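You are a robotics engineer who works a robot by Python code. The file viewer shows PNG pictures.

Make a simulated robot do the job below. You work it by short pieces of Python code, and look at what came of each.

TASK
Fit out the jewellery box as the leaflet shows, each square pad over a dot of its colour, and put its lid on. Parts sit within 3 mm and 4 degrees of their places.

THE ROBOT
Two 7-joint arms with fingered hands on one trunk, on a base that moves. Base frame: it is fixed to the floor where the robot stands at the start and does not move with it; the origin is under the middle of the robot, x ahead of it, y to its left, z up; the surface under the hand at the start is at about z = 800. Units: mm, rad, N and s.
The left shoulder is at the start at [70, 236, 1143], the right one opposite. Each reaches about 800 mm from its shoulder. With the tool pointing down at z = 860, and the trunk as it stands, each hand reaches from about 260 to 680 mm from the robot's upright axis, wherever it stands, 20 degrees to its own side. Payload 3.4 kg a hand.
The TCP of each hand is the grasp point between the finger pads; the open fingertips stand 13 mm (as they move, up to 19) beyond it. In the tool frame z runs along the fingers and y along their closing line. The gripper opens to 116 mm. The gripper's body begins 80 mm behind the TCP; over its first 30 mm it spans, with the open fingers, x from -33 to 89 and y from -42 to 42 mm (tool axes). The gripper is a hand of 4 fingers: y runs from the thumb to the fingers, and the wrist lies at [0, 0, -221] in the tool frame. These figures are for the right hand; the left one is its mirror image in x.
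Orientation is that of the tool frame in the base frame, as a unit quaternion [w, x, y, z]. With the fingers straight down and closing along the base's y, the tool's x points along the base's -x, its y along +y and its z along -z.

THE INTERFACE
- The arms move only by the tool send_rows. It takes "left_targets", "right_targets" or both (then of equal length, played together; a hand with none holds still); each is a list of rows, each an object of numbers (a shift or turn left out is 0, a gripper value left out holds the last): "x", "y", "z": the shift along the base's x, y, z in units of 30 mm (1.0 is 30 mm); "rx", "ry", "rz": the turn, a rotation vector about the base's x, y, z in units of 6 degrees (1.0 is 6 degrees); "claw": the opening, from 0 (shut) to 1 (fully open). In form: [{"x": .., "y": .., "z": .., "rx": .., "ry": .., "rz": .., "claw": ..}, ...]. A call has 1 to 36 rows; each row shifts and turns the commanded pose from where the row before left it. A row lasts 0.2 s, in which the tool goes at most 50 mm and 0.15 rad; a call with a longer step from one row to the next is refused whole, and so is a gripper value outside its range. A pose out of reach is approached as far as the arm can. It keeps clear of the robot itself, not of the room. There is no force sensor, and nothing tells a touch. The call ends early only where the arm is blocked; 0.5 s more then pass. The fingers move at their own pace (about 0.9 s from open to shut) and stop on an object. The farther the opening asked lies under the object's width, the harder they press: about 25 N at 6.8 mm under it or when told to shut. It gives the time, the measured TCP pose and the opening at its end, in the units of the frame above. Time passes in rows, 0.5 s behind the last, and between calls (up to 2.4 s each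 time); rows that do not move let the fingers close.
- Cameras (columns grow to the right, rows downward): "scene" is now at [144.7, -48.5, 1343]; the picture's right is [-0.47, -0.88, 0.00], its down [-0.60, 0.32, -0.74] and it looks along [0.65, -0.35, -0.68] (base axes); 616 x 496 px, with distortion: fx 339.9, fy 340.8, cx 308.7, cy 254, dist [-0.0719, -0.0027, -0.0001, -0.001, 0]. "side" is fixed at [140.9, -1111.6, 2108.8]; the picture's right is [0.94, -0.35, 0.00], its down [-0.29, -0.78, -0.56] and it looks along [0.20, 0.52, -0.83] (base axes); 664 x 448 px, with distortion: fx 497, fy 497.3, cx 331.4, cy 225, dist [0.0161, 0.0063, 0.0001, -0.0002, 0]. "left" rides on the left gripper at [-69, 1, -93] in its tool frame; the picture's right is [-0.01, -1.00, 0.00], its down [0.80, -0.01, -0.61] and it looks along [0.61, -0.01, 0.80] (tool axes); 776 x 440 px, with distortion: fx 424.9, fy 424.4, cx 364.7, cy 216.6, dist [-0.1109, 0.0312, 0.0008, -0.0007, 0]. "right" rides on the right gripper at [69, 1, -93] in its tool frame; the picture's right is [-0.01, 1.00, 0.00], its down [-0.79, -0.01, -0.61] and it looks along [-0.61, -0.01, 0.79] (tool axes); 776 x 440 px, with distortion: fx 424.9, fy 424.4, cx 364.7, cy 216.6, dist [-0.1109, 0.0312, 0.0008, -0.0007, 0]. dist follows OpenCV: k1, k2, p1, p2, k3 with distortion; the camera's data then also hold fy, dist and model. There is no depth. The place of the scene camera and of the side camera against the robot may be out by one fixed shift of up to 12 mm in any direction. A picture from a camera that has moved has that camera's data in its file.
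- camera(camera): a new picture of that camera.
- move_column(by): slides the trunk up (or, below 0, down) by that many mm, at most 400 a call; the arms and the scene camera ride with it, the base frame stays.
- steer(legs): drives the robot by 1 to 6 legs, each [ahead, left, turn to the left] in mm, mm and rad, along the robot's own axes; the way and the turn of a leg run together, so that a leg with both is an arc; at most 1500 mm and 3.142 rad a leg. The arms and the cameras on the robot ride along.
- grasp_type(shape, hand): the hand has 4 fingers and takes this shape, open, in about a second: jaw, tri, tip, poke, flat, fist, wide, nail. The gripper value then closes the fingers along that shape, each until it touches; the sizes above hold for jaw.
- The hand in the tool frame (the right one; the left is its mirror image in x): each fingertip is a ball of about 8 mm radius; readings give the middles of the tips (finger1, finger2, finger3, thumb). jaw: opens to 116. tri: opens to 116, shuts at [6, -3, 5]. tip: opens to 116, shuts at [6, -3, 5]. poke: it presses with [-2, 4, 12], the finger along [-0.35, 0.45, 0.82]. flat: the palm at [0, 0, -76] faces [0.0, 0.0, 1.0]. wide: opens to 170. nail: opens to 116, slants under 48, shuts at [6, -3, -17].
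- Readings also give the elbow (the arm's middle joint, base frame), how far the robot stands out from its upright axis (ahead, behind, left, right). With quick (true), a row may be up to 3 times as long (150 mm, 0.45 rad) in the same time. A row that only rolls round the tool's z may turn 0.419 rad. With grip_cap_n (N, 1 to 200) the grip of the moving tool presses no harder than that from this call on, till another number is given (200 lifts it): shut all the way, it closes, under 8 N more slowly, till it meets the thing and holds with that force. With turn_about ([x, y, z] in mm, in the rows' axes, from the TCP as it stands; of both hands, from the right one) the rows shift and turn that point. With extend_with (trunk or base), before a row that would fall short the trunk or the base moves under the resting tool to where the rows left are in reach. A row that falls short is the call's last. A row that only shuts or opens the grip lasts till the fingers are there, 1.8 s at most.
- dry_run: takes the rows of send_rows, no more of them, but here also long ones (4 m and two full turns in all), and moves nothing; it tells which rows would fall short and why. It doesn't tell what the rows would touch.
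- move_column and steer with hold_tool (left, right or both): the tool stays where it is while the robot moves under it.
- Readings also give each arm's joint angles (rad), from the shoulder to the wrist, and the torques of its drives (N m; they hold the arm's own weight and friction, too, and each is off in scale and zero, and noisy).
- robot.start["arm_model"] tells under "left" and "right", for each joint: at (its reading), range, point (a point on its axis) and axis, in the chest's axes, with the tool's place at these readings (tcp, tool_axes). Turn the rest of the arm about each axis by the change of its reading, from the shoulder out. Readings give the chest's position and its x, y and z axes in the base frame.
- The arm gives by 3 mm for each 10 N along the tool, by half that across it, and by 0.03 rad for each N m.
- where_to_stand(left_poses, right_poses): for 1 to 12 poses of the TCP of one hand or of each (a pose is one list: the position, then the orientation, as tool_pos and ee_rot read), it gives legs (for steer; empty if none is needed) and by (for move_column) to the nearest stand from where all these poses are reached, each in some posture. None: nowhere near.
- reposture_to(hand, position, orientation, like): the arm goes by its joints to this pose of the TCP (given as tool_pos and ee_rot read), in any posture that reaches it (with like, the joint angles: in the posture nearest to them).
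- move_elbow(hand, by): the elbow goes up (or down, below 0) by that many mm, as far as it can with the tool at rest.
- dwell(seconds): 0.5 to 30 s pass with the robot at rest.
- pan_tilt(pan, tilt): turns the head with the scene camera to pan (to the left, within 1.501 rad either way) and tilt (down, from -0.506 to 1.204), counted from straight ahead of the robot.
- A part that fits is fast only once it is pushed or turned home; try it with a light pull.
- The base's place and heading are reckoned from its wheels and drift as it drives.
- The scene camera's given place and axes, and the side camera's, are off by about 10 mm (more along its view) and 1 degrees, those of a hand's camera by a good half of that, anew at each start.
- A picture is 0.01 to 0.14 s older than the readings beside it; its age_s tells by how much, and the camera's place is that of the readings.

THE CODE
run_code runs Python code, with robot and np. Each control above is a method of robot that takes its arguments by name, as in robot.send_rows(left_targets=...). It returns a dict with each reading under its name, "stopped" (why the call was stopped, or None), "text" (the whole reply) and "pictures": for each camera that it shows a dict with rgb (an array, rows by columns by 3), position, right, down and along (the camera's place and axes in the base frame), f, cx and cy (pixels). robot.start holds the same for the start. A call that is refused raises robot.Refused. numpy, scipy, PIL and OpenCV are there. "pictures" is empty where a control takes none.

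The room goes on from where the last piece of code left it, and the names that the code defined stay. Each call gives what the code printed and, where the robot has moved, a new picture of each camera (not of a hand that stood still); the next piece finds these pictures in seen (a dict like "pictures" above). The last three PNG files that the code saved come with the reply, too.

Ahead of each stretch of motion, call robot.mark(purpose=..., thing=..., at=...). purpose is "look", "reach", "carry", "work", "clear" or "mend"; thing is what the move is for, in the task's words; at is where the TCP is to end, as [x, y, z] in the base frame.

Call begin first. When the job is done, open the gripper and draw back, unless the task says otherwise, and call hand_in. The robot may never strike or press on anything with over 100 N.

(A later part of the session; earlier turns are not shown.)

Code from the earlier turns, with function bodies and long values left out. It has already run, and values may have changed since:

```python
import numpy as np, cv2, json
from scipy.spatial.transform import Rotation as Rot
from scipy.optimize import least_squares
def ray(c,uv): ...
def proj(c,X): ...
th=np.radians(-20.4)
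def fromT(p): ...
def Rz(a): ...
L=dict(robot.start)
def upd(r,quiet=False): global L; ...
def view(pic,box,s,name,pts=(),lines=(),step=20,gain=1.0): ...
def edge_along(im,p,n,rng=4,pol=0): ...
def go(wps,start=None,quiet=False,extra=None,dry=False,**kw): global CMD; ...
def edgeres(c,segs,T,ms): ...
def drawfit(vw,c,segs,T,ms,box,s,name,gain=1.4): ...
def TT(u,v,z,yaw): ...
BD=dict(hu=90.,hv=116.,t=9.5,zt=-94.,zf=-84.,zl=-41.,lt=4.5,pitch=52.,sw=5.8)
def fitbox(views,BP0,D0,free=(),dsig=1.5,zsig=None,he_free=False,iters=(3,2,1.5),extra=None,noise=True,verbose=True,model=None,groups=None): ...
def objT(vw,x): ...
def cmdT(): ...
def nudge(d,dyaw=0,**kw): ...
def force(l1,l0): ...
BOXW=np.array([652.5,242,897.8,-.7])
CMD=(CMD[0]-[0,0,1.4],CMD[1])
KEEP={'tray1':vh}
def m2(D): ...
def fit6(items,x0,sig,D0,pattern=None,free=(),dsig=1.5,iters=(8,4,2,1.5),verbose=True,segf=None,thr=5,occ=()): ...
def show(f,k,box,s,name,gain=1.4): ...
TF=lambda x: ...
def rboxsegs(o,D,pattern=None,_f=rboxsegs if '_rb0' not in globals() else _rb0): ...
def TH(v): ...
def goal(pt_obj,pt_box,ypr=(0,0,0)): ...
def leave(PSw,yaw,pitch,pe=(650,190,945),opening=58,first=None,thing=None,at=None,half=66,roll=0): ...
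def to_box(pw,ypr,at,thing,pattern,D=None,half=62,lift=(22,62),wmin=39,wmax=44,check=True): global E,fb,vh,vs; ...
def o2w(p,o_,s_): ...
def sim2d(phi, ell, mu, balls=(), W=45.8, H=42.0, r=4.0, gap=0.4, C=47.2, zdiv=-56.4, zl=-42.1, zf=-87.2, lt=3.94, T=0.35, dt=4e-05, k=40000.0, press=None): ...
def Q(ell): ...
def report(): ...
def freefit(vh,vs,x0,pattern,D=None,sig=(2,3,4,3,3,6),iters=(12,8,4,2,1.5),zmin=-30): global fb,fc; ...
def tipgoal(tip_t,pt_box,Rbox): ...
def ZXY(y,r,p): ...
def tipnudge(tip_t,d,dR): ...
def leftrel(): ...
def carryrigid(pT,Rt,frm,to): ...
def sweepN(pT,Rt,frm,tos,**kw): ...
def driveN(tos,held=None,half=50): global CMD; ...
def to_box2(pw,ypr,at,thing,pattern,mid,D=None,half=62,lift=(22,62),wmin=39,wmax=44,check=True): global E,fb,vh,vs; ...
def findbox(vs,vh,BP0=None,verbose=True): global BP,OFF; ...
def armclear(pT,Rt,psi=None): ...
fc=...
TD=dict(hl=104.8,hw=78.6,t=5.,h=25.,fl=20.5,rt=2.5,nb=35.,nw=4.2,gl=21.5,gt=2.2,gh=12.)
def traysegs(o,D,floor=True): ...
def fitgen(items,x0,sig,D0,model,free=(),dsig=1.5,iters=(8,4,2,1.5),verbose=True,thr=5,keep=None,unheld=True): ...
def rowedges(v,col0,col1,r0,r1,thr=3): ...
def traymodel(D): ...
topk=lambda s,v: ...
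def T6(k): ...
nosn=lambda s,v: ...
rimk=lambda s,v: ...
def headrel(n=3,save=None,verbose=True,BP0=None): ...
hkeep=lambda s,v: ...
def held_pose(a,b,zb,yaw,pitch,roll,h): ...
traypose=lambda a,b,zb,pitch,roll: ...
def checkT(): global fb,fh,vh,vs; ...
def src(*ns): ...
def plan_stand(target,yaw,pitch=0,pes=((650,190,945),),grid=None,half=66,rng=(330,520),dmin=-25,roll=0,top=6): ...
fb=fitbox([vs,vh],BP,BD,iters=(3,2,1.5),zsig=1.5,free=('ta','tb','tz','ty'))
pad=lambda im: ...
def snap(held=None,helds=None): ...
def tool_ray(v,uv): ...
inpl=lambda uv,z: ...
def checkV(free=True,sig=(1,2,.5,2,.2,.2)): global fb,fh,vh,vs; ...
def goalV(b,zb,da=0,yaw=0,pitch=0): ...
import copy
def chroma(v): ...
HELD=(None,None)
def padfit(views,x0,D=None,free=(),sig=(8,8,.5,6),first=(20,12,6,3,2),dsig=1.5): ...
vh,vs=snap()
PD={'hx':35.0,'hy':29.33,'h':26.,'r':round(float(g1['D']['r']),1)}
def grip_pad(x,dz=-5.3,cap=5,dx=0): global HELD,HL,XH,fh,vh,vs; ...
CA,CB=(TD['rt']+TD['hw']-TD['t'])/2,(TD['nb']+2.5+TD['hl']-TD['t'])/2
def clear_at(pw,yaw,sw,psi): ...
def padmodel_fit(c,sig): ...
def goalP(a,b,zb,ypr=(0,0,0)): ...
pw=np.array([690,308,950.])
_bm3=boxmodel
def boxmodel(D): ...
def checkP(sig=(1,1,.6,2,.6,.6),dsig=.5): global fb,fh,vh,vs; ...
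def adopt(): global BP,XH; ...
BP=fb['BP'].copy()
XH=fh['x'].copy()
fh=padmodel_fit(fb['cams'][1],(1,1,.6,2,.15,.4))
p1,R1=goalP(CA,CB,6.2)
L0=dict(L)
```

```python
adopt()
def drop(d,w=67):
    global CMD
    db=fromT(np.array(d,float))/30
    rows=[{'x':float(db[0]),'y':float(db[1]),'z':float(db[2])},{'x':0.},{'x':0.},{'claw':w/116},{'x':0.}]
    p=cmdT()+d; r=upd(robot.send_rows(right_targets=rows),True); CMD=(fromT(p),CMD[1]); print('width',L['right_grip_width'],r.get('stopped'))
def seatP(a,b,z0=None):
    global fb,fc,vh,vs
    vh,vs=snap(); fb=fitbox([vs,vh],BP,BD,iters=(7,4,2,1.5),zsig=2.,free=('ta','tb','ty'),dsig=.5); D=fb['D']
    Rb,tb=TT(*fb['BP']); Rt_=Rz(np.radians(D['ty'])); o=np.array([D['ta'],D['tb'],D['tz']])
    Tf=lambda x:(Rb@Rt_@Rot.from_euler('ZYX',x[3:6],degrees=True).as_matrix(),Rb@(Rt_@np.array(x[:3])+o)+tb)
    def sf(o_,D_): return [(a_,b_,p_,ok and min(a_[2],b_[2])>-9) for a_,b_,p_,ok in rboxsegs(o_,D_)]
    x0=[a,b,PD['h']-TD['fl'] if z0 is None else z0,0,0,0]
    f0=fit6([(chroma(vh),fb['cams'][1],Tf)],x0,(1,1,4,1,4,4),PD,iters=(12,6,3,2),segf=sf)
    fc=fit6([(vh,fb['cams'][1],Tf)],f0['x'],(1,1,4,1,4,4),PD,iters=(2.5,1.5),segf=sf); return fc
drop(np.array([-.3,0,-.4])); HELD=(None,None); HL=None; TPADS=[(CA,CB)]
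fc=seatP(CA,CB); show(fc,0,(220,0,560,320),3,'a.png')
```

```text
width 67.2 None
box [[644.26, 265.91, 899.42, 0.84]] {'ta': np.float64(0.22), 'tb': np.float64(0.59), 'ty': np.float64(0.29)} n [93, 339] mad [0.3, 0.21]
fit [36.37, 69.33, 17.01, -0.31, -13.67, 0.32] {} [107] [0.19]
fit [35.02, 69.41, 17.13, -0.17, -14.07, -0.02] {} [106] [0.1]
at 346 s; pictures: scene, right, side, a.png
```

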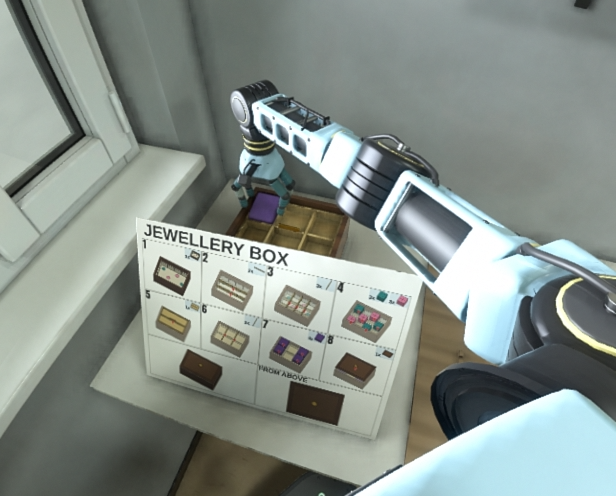

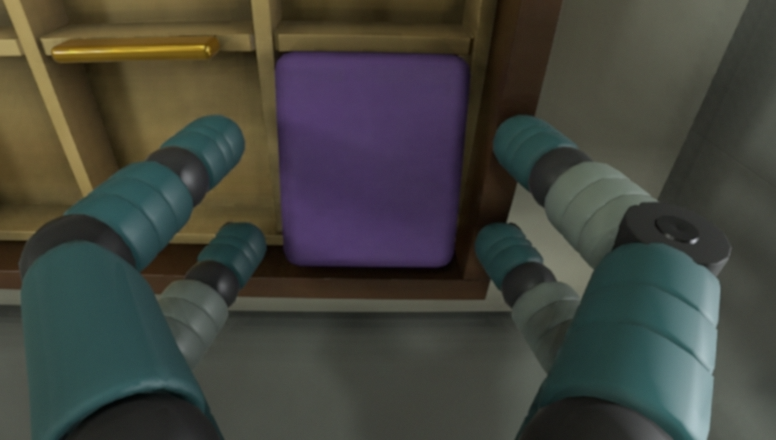

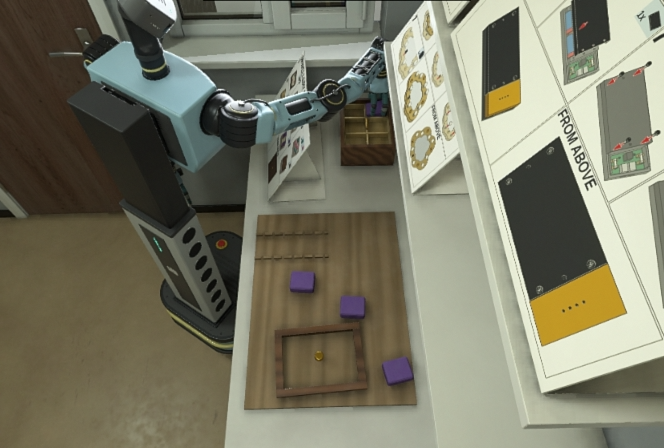

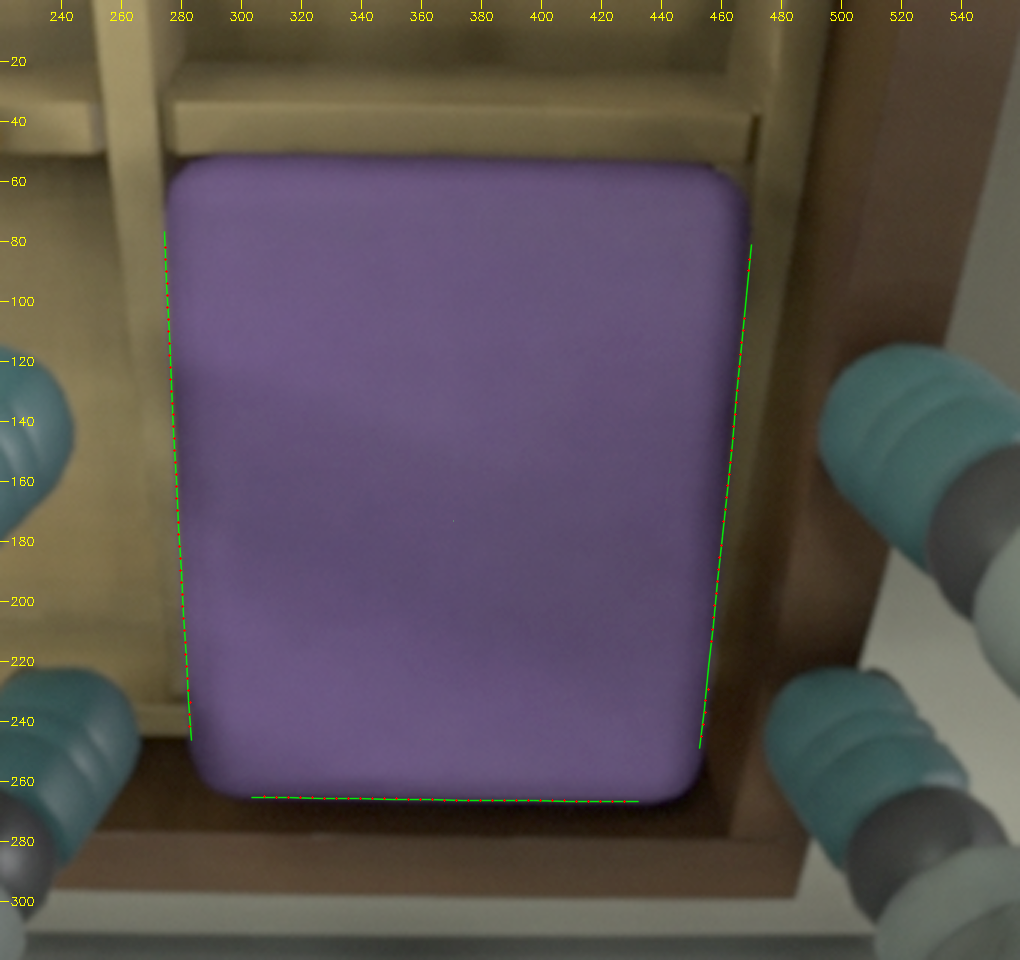

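```python
adoptP=lambda:BD.update({k:float(fb['D'][k]) for k in('ta','tb','ty')})
def tcp_box(a,b,z,ypr=(0,0,0)):
    return tipgoal((0,0,0),(a,b,z),Rot.from_euler('ZYX',ypr,degrees=True).as_matrix())
Rb,tb=TT(*fb['BP']); now=Rb.T@(vh.p-tb); print('tcp in box',now)
p=cmdT(); pdown=p+[1.5,0,2.5-now[2]]
robot.mark(purpose='work',thing='purple pad',at=[float(q) for q in fromT(pdown)])
w=12/116; up=lambda z:{'z':z/30}
r=upd(robot.send_rows(right_targets=[up(6),dict(up(5.5),claw=60/116),{'claw':w,'x':float(fromT([1.5,0,0])[0]/30),'y':float(fromT([1.5,0,0])[1]/30)},{'x':0.},{'x':0.}],grip_cap_n=200),True); CMD=(fromT(p+[1.5,0,11.5]),CMD[1])
L0=dict(L); print(L['right_grip_width'],L['right_joint torques'])
assert L['right_grip_width']<16
go([(pdown,None)],v=4); print(np.array(L['right_joint torques'])-L0['right_joint torques'],force(L,L0))
BP=fb['BP'].copy(); fc=seatP(CA,CB); show(fc,0,(220,0,560,340),3,'a.png')
```

```text
tcp in box [38.6 69.3 12.9]
13.7 [10.79, 0.68, 2.56, 2.51, 0.0, -0.02, 0.0]
t 349.6 right T [683.  335.1 917. ] ypr [ 2.6 -0.4  1. ] w 13.1 elbowT [ 512.1   86.4 1157.1] q [1.246, 0.398, -0.934, 0.525, 0.991, -1.534, -0.585] base [59.2, -31.5, 0.637] chest z 1225.1
  err [-0.3 -0.6 15.1] tips [[20.1, 14.1, 5.5], [-18.7, 12.9, 4.1], [-19.6, -13.4, 2.6], [18.9, -14.5, 4.6]]
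[-12.8  -1.8  -3.   -4.3   0.8   0.6  -0.1] (array([-14.9, -18. ,  27.8]), [3.18, -3.33, -0.19])
reading used
box [[644.86, 265.99, 897.53, 0.76]] {'ta': np.float64(-0.0), 'tb': np.float64(0.67), 'ty': np.float64(0.25)} n [99, 289] mad [0.23, 0.18]
fit [37.81, 69.34, 10.9, -0.53, 2.25, 0.35] {} [24] [0.47]
fit [37.81, 69.19, 11.44, -0.85, 1.15, -0.06] {} [13] [0.26]
at 350 s; pictures: scene, right, side, a.png
```

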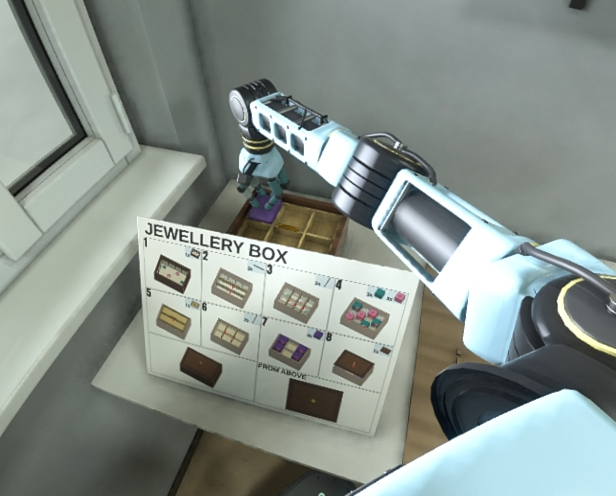

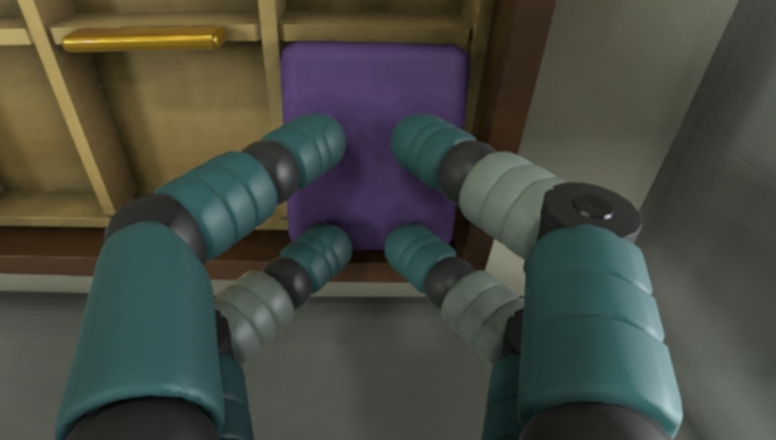

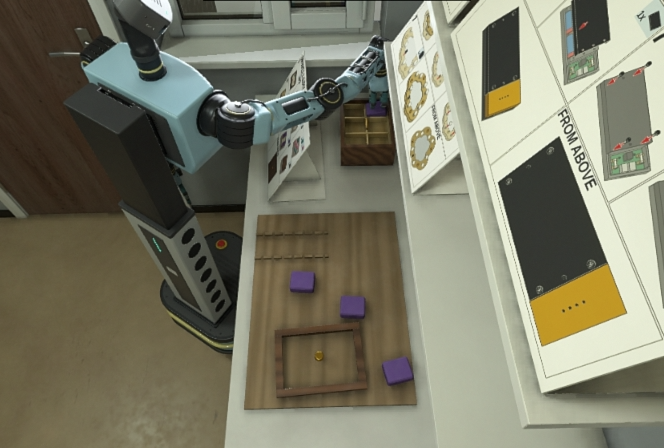

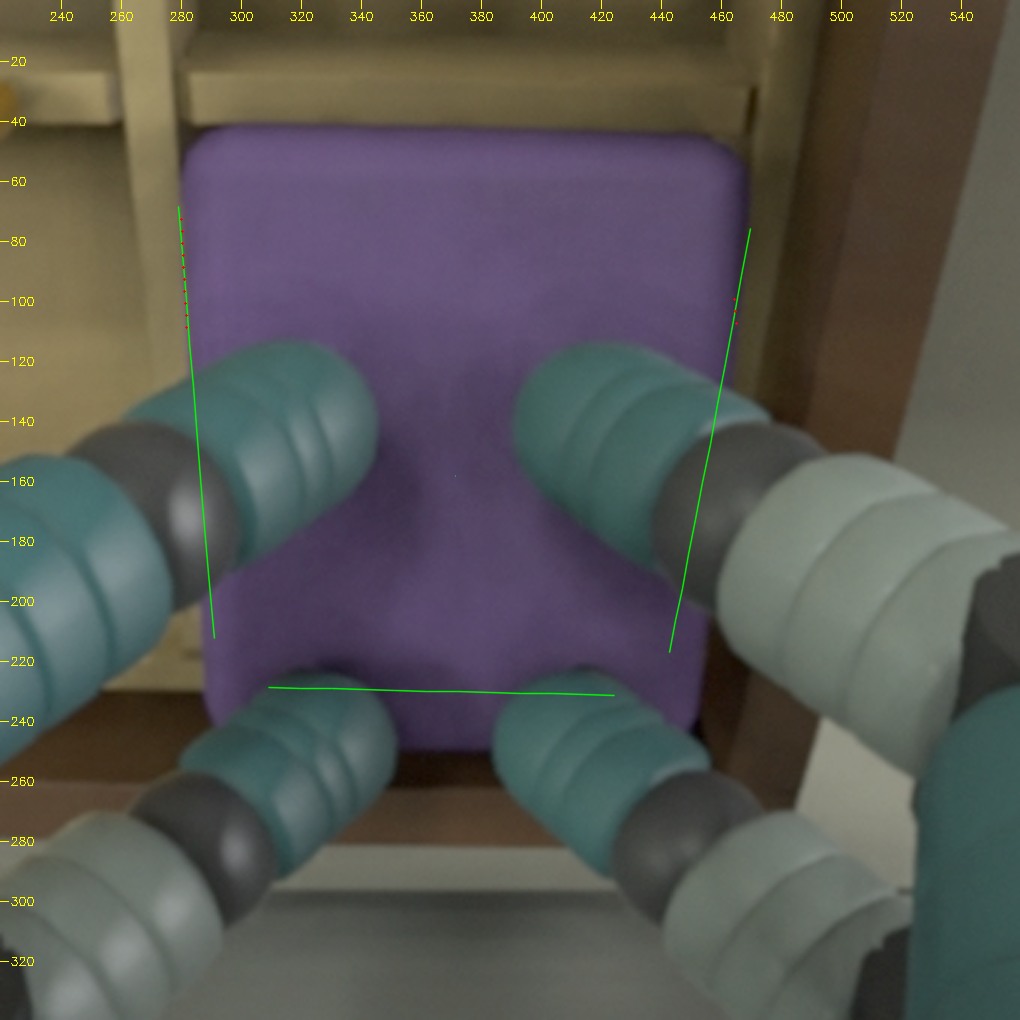

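```python
KEEP['P1press']=vh; Lp=dict(L)
robot.mark(purpose='mend',thing='purple pad',at=[float(q) for q in fromT(cmdT()+[0,0,19])])
nudge([0,0,19],v=12); print(L['right_joint torques'],force(Lp,L))
vh,vs=snap(); KEEP['P1free']=vh
fb=fitbox([vs,vh],np.r_[BP[:2],899.4,BP[3]],BD,iters=(7,4,2,1.5),zsig=2.,free=('ta','tb','ty','tz'),dsig=.5)
view(vh.pic,(220,0,560,340),3,'a.png',gain=1.4); view(vs.pic,(225,175,305,245),12,'b.png',gain=1.4);
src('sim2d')
```

```text
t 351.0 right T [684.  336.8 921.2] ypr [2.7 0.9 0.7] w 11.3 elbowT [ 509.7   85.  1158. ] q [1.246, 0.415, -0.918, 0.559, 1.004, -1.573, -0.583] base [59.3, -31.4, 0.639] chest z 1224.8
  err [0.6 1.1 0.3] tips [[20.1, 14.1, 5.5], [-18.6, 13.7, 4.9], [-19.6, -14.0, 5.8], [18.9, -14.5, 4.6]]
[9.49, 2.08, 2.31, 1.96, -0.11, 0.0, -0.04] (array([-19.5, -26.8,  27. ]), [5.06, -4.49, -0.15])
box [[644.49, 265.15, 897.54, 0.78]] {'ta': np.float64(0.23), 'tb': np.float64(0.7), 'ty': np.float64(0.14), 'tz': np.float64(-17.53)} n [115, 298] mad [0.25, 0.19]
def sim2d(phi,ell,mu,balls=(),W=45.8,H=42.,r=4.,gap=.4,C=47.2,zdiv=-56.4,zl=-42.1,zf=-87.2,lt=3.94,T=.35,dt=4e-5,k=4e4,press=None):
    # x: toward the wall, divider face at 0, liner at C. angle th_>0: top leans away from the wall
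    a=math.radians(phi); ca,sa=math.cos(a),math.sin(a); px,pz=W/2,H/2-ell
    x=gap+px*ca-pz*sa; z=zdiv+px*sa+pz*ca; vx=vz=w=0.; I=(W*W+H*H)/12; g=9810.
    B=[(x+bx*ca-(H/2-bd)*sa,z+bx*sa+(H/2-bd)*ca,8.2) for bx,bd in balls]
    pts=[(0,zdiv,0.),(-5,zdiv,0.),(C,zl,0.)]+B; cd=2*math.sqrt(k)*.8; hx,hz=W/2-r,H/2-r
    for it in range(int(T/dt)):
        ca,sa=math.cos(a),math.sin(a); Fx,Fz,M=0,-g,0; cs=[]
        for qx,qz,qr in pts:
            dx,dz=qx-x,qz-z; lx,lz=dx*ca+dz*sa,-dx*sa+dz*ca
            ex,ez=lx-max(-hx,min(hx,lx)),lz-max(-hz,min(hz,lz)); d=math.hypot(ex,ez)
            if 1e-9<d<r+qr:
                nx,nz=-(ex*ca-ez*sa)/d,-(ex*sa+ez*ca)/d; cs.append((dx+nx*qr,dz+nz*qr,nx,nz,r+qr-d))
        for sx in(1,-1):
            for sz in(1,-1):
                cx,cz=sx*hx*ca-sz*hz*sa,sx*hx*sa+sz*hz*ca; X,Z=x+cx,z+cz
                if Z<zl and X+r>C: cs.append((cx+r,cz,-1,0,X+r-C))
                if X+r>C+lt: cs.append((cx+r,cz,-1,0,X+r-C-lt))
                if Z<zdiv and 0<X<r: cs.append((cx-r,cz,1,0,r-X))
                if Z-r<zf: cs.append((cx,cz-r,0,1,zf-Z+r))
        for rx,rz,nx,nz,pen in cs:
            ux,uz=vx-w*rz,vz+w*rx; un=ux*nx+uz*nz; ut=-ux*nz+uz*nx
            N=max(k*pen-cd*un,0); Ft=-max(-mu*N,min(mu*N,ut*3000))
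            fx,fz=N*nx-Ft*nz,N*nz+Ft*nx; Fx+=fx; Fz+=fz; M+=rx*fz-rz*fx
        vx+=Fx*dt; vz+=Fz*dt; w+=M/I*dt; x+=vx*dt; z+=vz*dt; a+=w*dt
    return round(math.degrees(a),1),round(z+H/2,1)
at 351 s; pictures: scene, right, side, a.png, b.png
```

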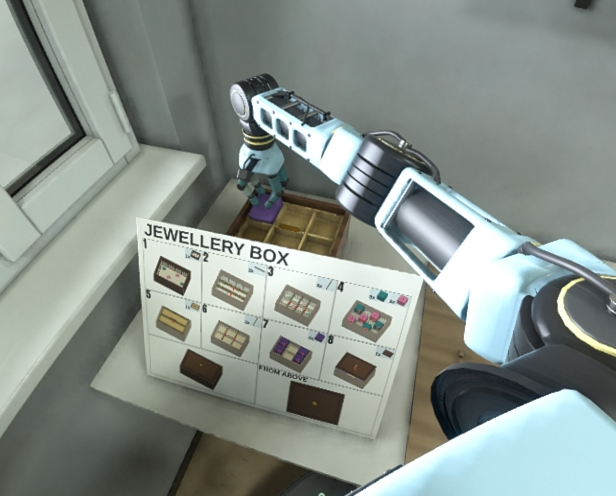

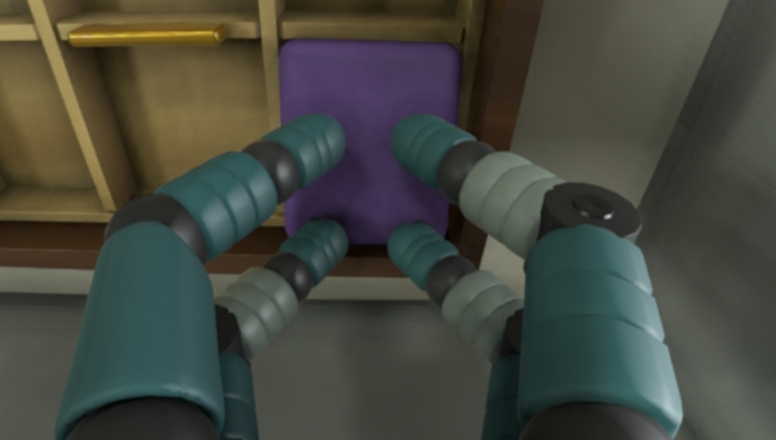

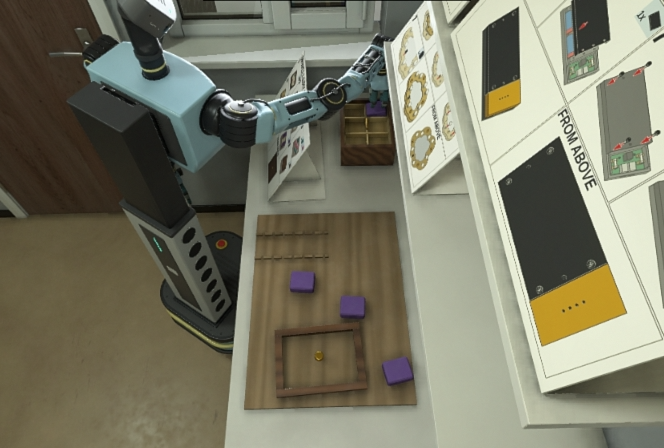

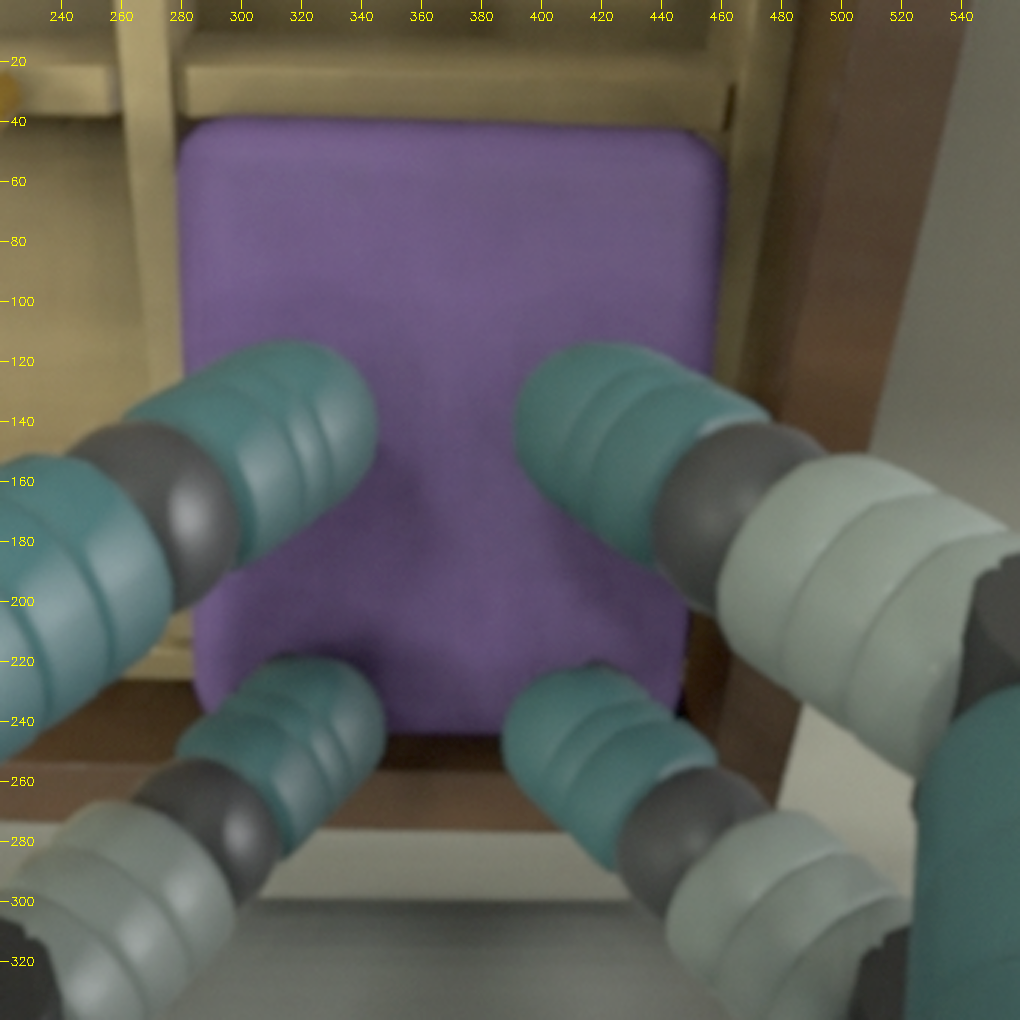

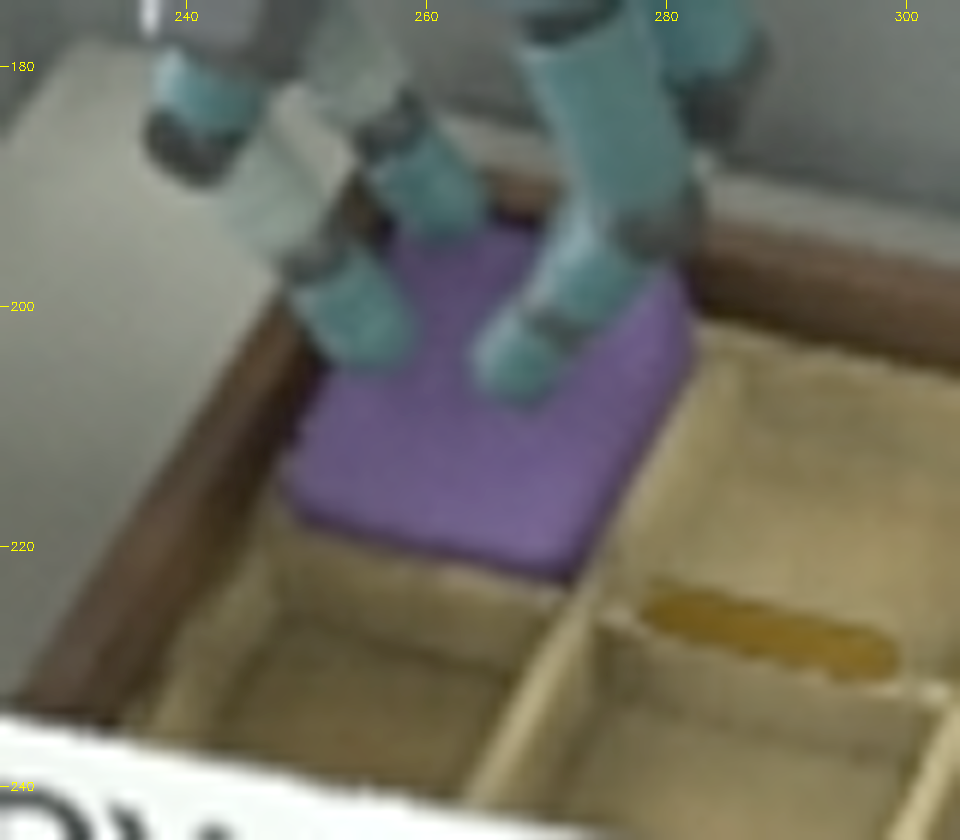

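```python
def outline(v,box=None,thr=None):
    im=v.im.astype(float); q=(im[...,2]-im[...,1])/(im.sum(2)+20)*700; q2=(im[...,0]-im[...,1])/(im.sum(2)+20)*700
    m=((q>35)&(q2>5)).astype(np.uint8)
    if box is not None: mm=np.zeros_like(m); mm[box[1]:box[3],box[0]:box[2]]=1; m*=mm
    m=cv2.morphologyEx(m,cv2.MORPH_OPEN,np.ones((3,3),np.uint8))
    cs_,_=cv2.findContours(m,cv2.RETR_EXTERNAL,cv2.CHAIN_APPROX_NONE); cn=max(cs_,key=len)[:,0,:].astype(float)
    from scipy.ndimage import gaussian_filter1d as gf
    sm=gf(cn,4,axis=0,mode='wrap'); t=np.gradient(sm,axis=0); n=np.c_[-t[:,1],t[:,0]]; n/=np.linalg.norm(n,axis=1)[:,None]+1e-9
    if ((sm-sm.mean(0))*n).sum()<0: n=-n
    out=[]
    for p_,n_ in zip(sm[::3],n[::3]):
        if not(6<p_[0]<im.shape[1]-7 and 6<p_[1]<im.shape[0]-7): continue
        o_=im[int(round(p_[1]+5*n_[1])),int(round(p_[0]+5*n_[0]))]
        if o_[1]>o_[0]*1.02: continue   # finger colours
        e,s=edge_along(v.im,p_+n_*.5,n_,2.5)
        if e is not None and s>4: out.append(p_+n_*(.5+e))
    return np.array(out)
def raybox(c,uv,T,D):
    Rm,tm=T; o=(c['position']-tm)@Rm+[0,0,D['h']/2]; d=ray(c,uv).reshape(-1,3)@Rm; d/=np.linalg.norm(d,axis=1)[:,None]
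    hw=np.array([D['hx'],D['hy'],D['h']/2])-D['r']; f=lambda t:np.linalg.norm(np.maximum(np.abs(o+d*t[:,None])-hw,0),axis=1)
    t0=-(d@o); lo=t0-70; hi=t0+70
    for i in range(40):
        a=lo+(hi-lo)*.382; b=lo+(hi-lo)*.618; k=f(a)<f(b); hi=np.where(k,b,hi); lo=np.where(k,lo,a)
    return f(lo)-D['r']
def silfit(items,x0,sig,D0,free=(),dsig=1.,verbose=True):
    n=len(x0); x=np.r_[x0,[D0[k] for k in free]].astype(float); xi=x.copy(); sg=np.r_[sig,np.broadcast_to(dsig,len(free))]
    def rs(x):
        D=dict(D0); D.update(zip(free,x[n:])); return [raybox(c,uv,Tf(x[:n]),D) for uv,c,Tf in items]
    for sc in(1.,.4,.15):
        def f(x): q=np.concatenate(rs(x))/sc; return np.r_[np.sign(q)*np.sqrt(np.log1p(q*q)),2*(x-xi)/sg]
        x=least_squares(f,x,x_scale='jac',diff_step=None).x
    D=dict(D0); D.update(zip(free,x[n:])); r=rs(x)
    if verbose: print('sil',x[:n].round(2).tolist(),{k:round(float(D[k]),2) for k in free},[len(q) for q in r],[round(float(np.median(np.abs(q))),3) for q in r])
    return dict(x=x[:n],D=D,res=r)
va,vb=KEEP['P1a'],KEEP['P1b']; ua,ub=outline(va),outline(vb)
s1=silfit([(ub,vb.cam(),TF)],[603,-118.2,839.2,16.3],[5,5,.01,3],PD,free=('hx','hy','h','r'),dsig=3)
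s2=silfit([(ub,vb.cam(),lambda x:(Rz(th)@Rot.from_euler('ZYX',x[3:6],degrees=True).as_matrix(),fromT(x[:3])))],[603,-118.2,839.2,16.3,0,0],[5,5,.01,3,1,1],PD,free=('hx','hy','h','r'),dsig=3)
view(vb.pic,(230,30,510,280),4,'a.png',pts=ub,gain=1.4)
def traytf():
    D=fb['D']; Rb,tb=TT(*fb['BP']); Rt_=Rz(np.radians(D['ty'])); o=np.array([D['ta'],D['tb'],D['tz']])
    return lambda x:(Rb@Rt_@Rot.from_euler('ZYX',x[3:6],degrees=True).as_matrix(),Rb@(Rt_@np.array(x[:3])+o)+tb)
uv=outline(vh); s3=silfit([(uv,fb['cams'][1],traytf())],[35,69.4,17,0,-14,0],[2,2,3,2,4,2],s1['D'])
view(vh.pic,(250,20,490,260),4,'b.png',pts=uv,gain=1.4);
```

```text
sil [603.13, -118.12, 839.2, 16.28] {'hx': 35.1, 'hy': 29.43, 'h': 27.97, 'r': 6.15} [231] [0.042]
sil [603.1, -118.12, 839.2, 16.28, -0.09, -0.03] {'hx': 35.1, 'hy': 29.44, 'h': 27.95, 'r': 6.17} [231] [0.042]
sil [35.09, 69.37, 16.26, 0.06, -15.53, -0.03] {} [134] [0.127]
at 351 s; pictures: a.png, b.png
```

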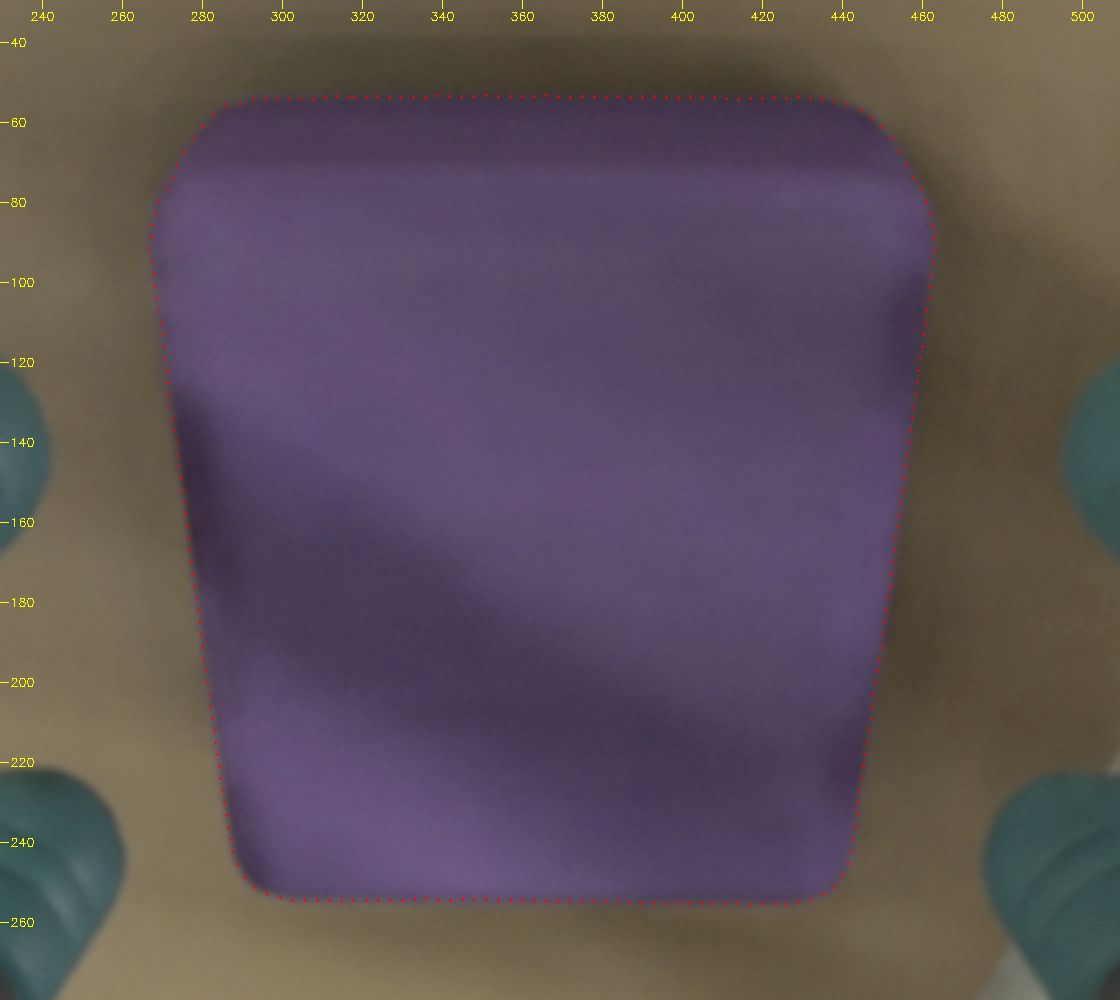

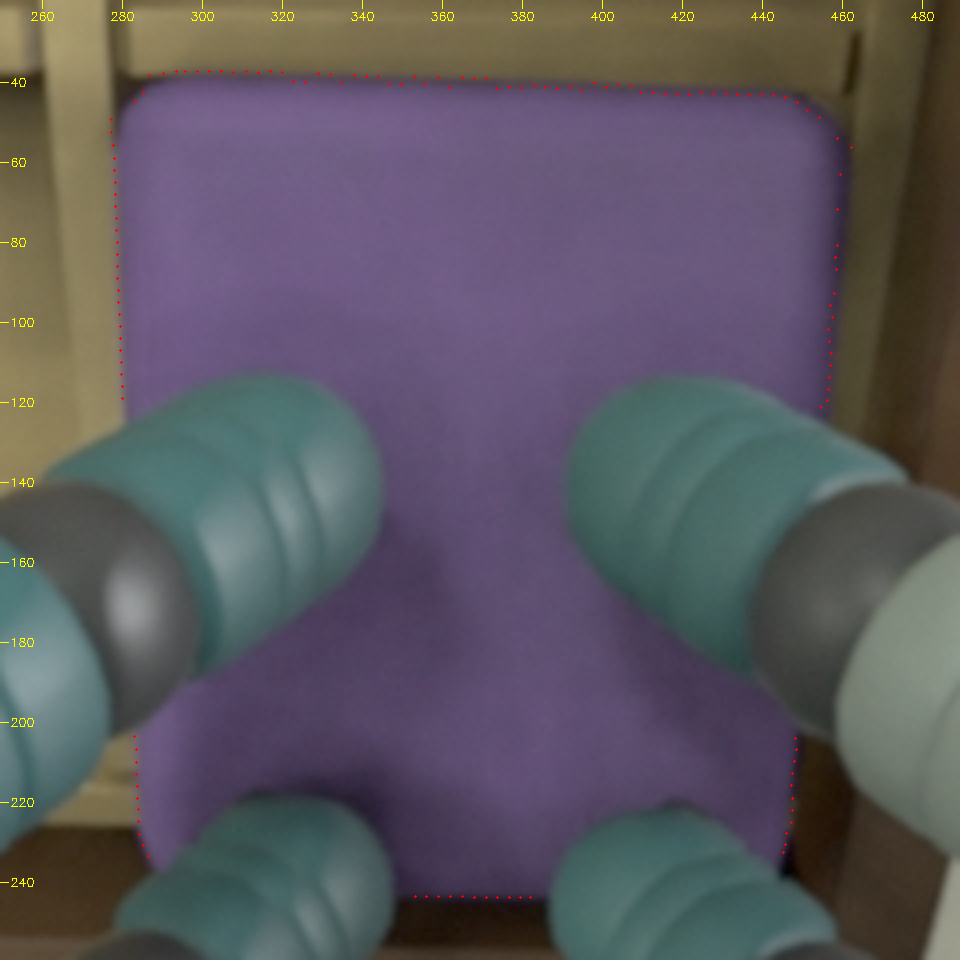

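```python
PD.update(hx=35.0,hy=29.35,h=27.8,r=6.1)
Rb,tb=TT(*fb['BP']); now=Rb.T@(vh.p-tb); print('tcp in box',now,cmdT())
p=cmdT(); da=36.2-now[0]; L0=dict(L)
robot.mark(purpose='mend',thing='purple pad',at=[float(q) for q in fromT(p+[da+9,0,-5.2])])
go([(p+[da,0,-.5],None,4),(p+[da,0,-5],None,3),(p+[da+9,0,-5.2],None,2)],blend=1)
print(np.array(L['right_joint torques'])-L0['right_joint torques'])
def lookP(x0,sig=(2,2,5,2,8,3)):
    global vh,vs,fb,s3
    vh,vs=snap(); fb=fitbox([vs,vh],BP,BD,iters=(8,4,2,1.5),zsig=3.,free=('ta','tb','ty'),dsig=.5)
    Rb,tb=TT(*fb['BP']); print('tcp in box',(Rb.T@(vh.p-tb)).round(1))
    q=proj(fb['cams'][1],traytf()(x0)[1]).ravel().astype(int); box=(max(q[0]-150,0),max(q[1]-170,0),q[0]+150,min(q[1]+150,440))
    uv=outline(vh,box); s3=silfit([(uv,fb['cams'][1],traytf())],x0,sig,PD)
    view(vh.pic,box,3,'a.png',pts=uv,gain=1.4)
lookP([36,69.4,17,0,-10,0]); view(vs.pic,(225,175,305,245),10,'b.png',gain=1.4);
```

```text
tcp in box [39.8 70.  23.4] [683.4 335.7 920.9]
t 353.4 right T [688.3 336.  916.6] ypr [2.8 1.2 0.7] w 12.2 elbowT [ 506.9   88.4 1163.4] q [1.264, 0.386, -0.918, 0.475, 0.998, -1.543, -0.623] base [59.3, -31.4, 0.637] chest z 1224.9
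  err [-0.4  0.3  0.9] tips [[20.1, 14.1, 5.5], [-18.5, 14.3, 3.4], [-19.1, -13.8, 5.2], [18.9, -14.5, 4.6]]
[ 1.3 -1.3 -0.2  0.9  0.1  0.   0. ]
box [[645.3, 266.11, 898.51, 0.81]] {'ta': np.float64(0.66), 'tb': np.float64(0.96), 'ty': np.float64(-0.08)} n [111, 323] mad [0.25, 0.14]
tcp in box [44.4 69.  17.2]
sil [39.52, 69.57, 10.89, 0.11, -1.73, -0.41] {} [123] [0.037]
at 353 s; pictures: scene, right, side, a.png, b.png
```

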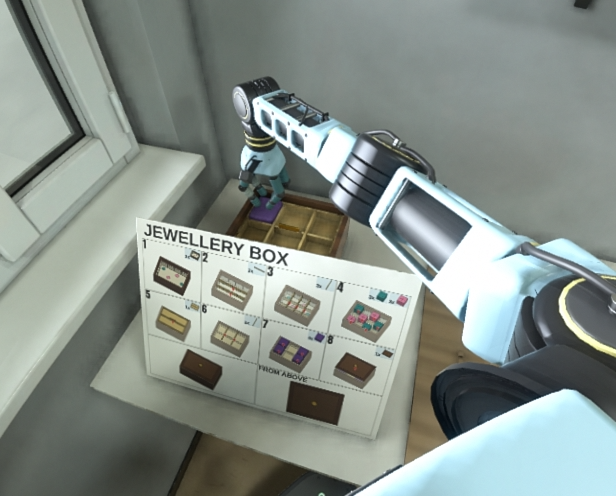

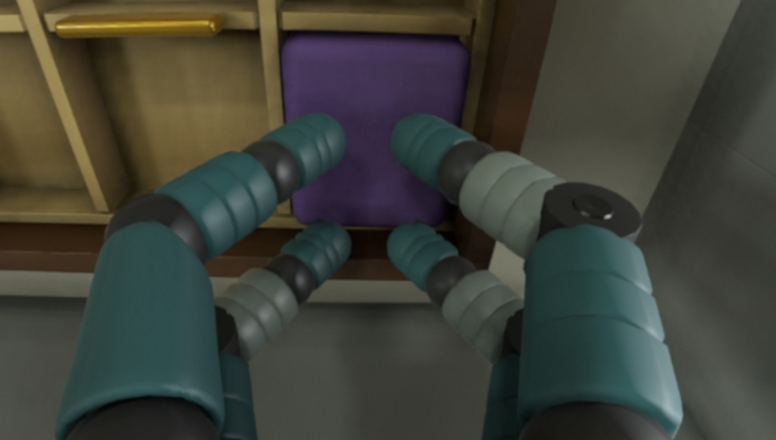

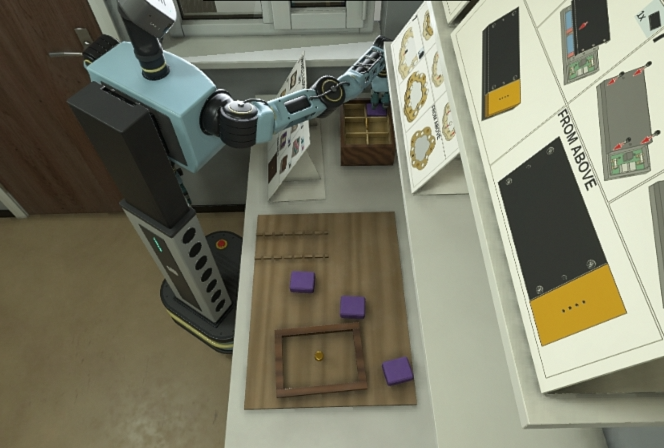

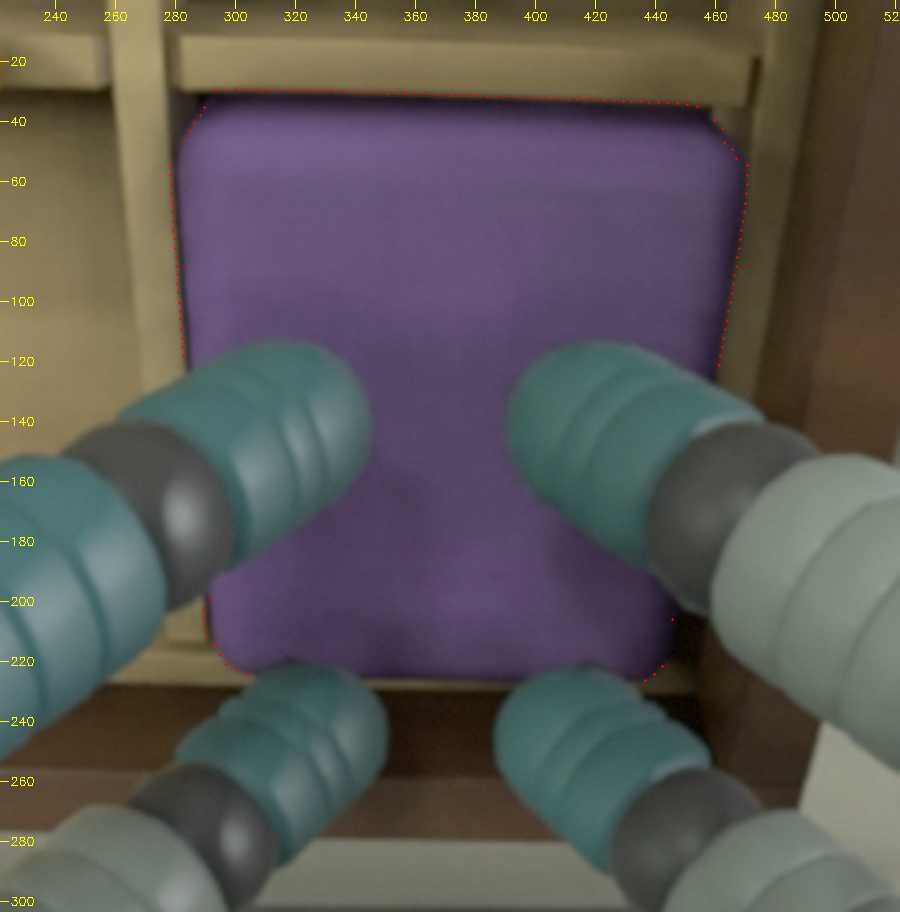

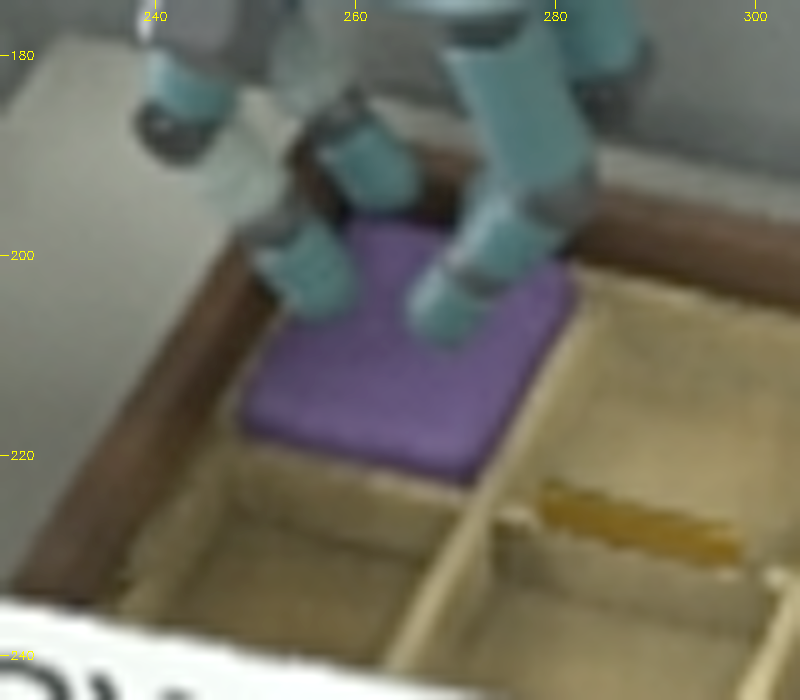

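```python
def seatchk(a,b,v=None,name='a.png',box=None,s=4):
    v=v or vh
    def sf(o_,D_): return [(a_,b_,p_,ok and min(a_[2],b_[2])>-9) for a_,b_,p_,ok in rboxsegs(o_,D_)]
    w=copy.copy(v); w.caps=[(a_,b_,r_-1.5) for a_,b_,r_ in v.caps]; w.held=None
    x0=[a,b,PD['h']-TD['fl'],0,0,0]; Tf=traytf(); c=fb['cams'][1]
    f0=fit6([(chroma(w),c,Tf)],x0,(.5,.5,3,.5,2,2),PD,iters=(6,3,2),segf=sf)
    f1=fit6([(w,c,Tf)],x0,(.5,.5,3,.5,2,2),PD,iters=(2.5,1.5),segf=sf)
    S=[s_ for s_ in sf((c['position']-Tf(x0)[1])@Tf(x0)[0],PD) if s_[3]]
    q=proj(c,Tf(x0)[1]).ravel().astype(int); box=box or (max(q[0]-120,0),max(q[1]-130,0),min(q[0]+120,776),min(q[1]+120,440))
    if name: drawfit(v,c,[s_[:3] for s_ in S],Tf(x0),f0['MS'][0],box,s,name)
    return f0,f1
f0,f1=seatchk(CA,CB); print(rowedges(vh,355,385,210,240))
```

```text
fit [38.12, 69.45, 8.73, 0.05, -0.43, 0.94] {} [45] [0.12]
fit [37.99, 69.37, 9.96, -0.07, 0.67, 0.27] {} [39] [0.09]
[(np.float64(216.0), -5), (np.float64(223.7), -22), (np.float64(226.2), 24), (np.float64(229.4), -60)]
at 353 s; pictures: a.png
```

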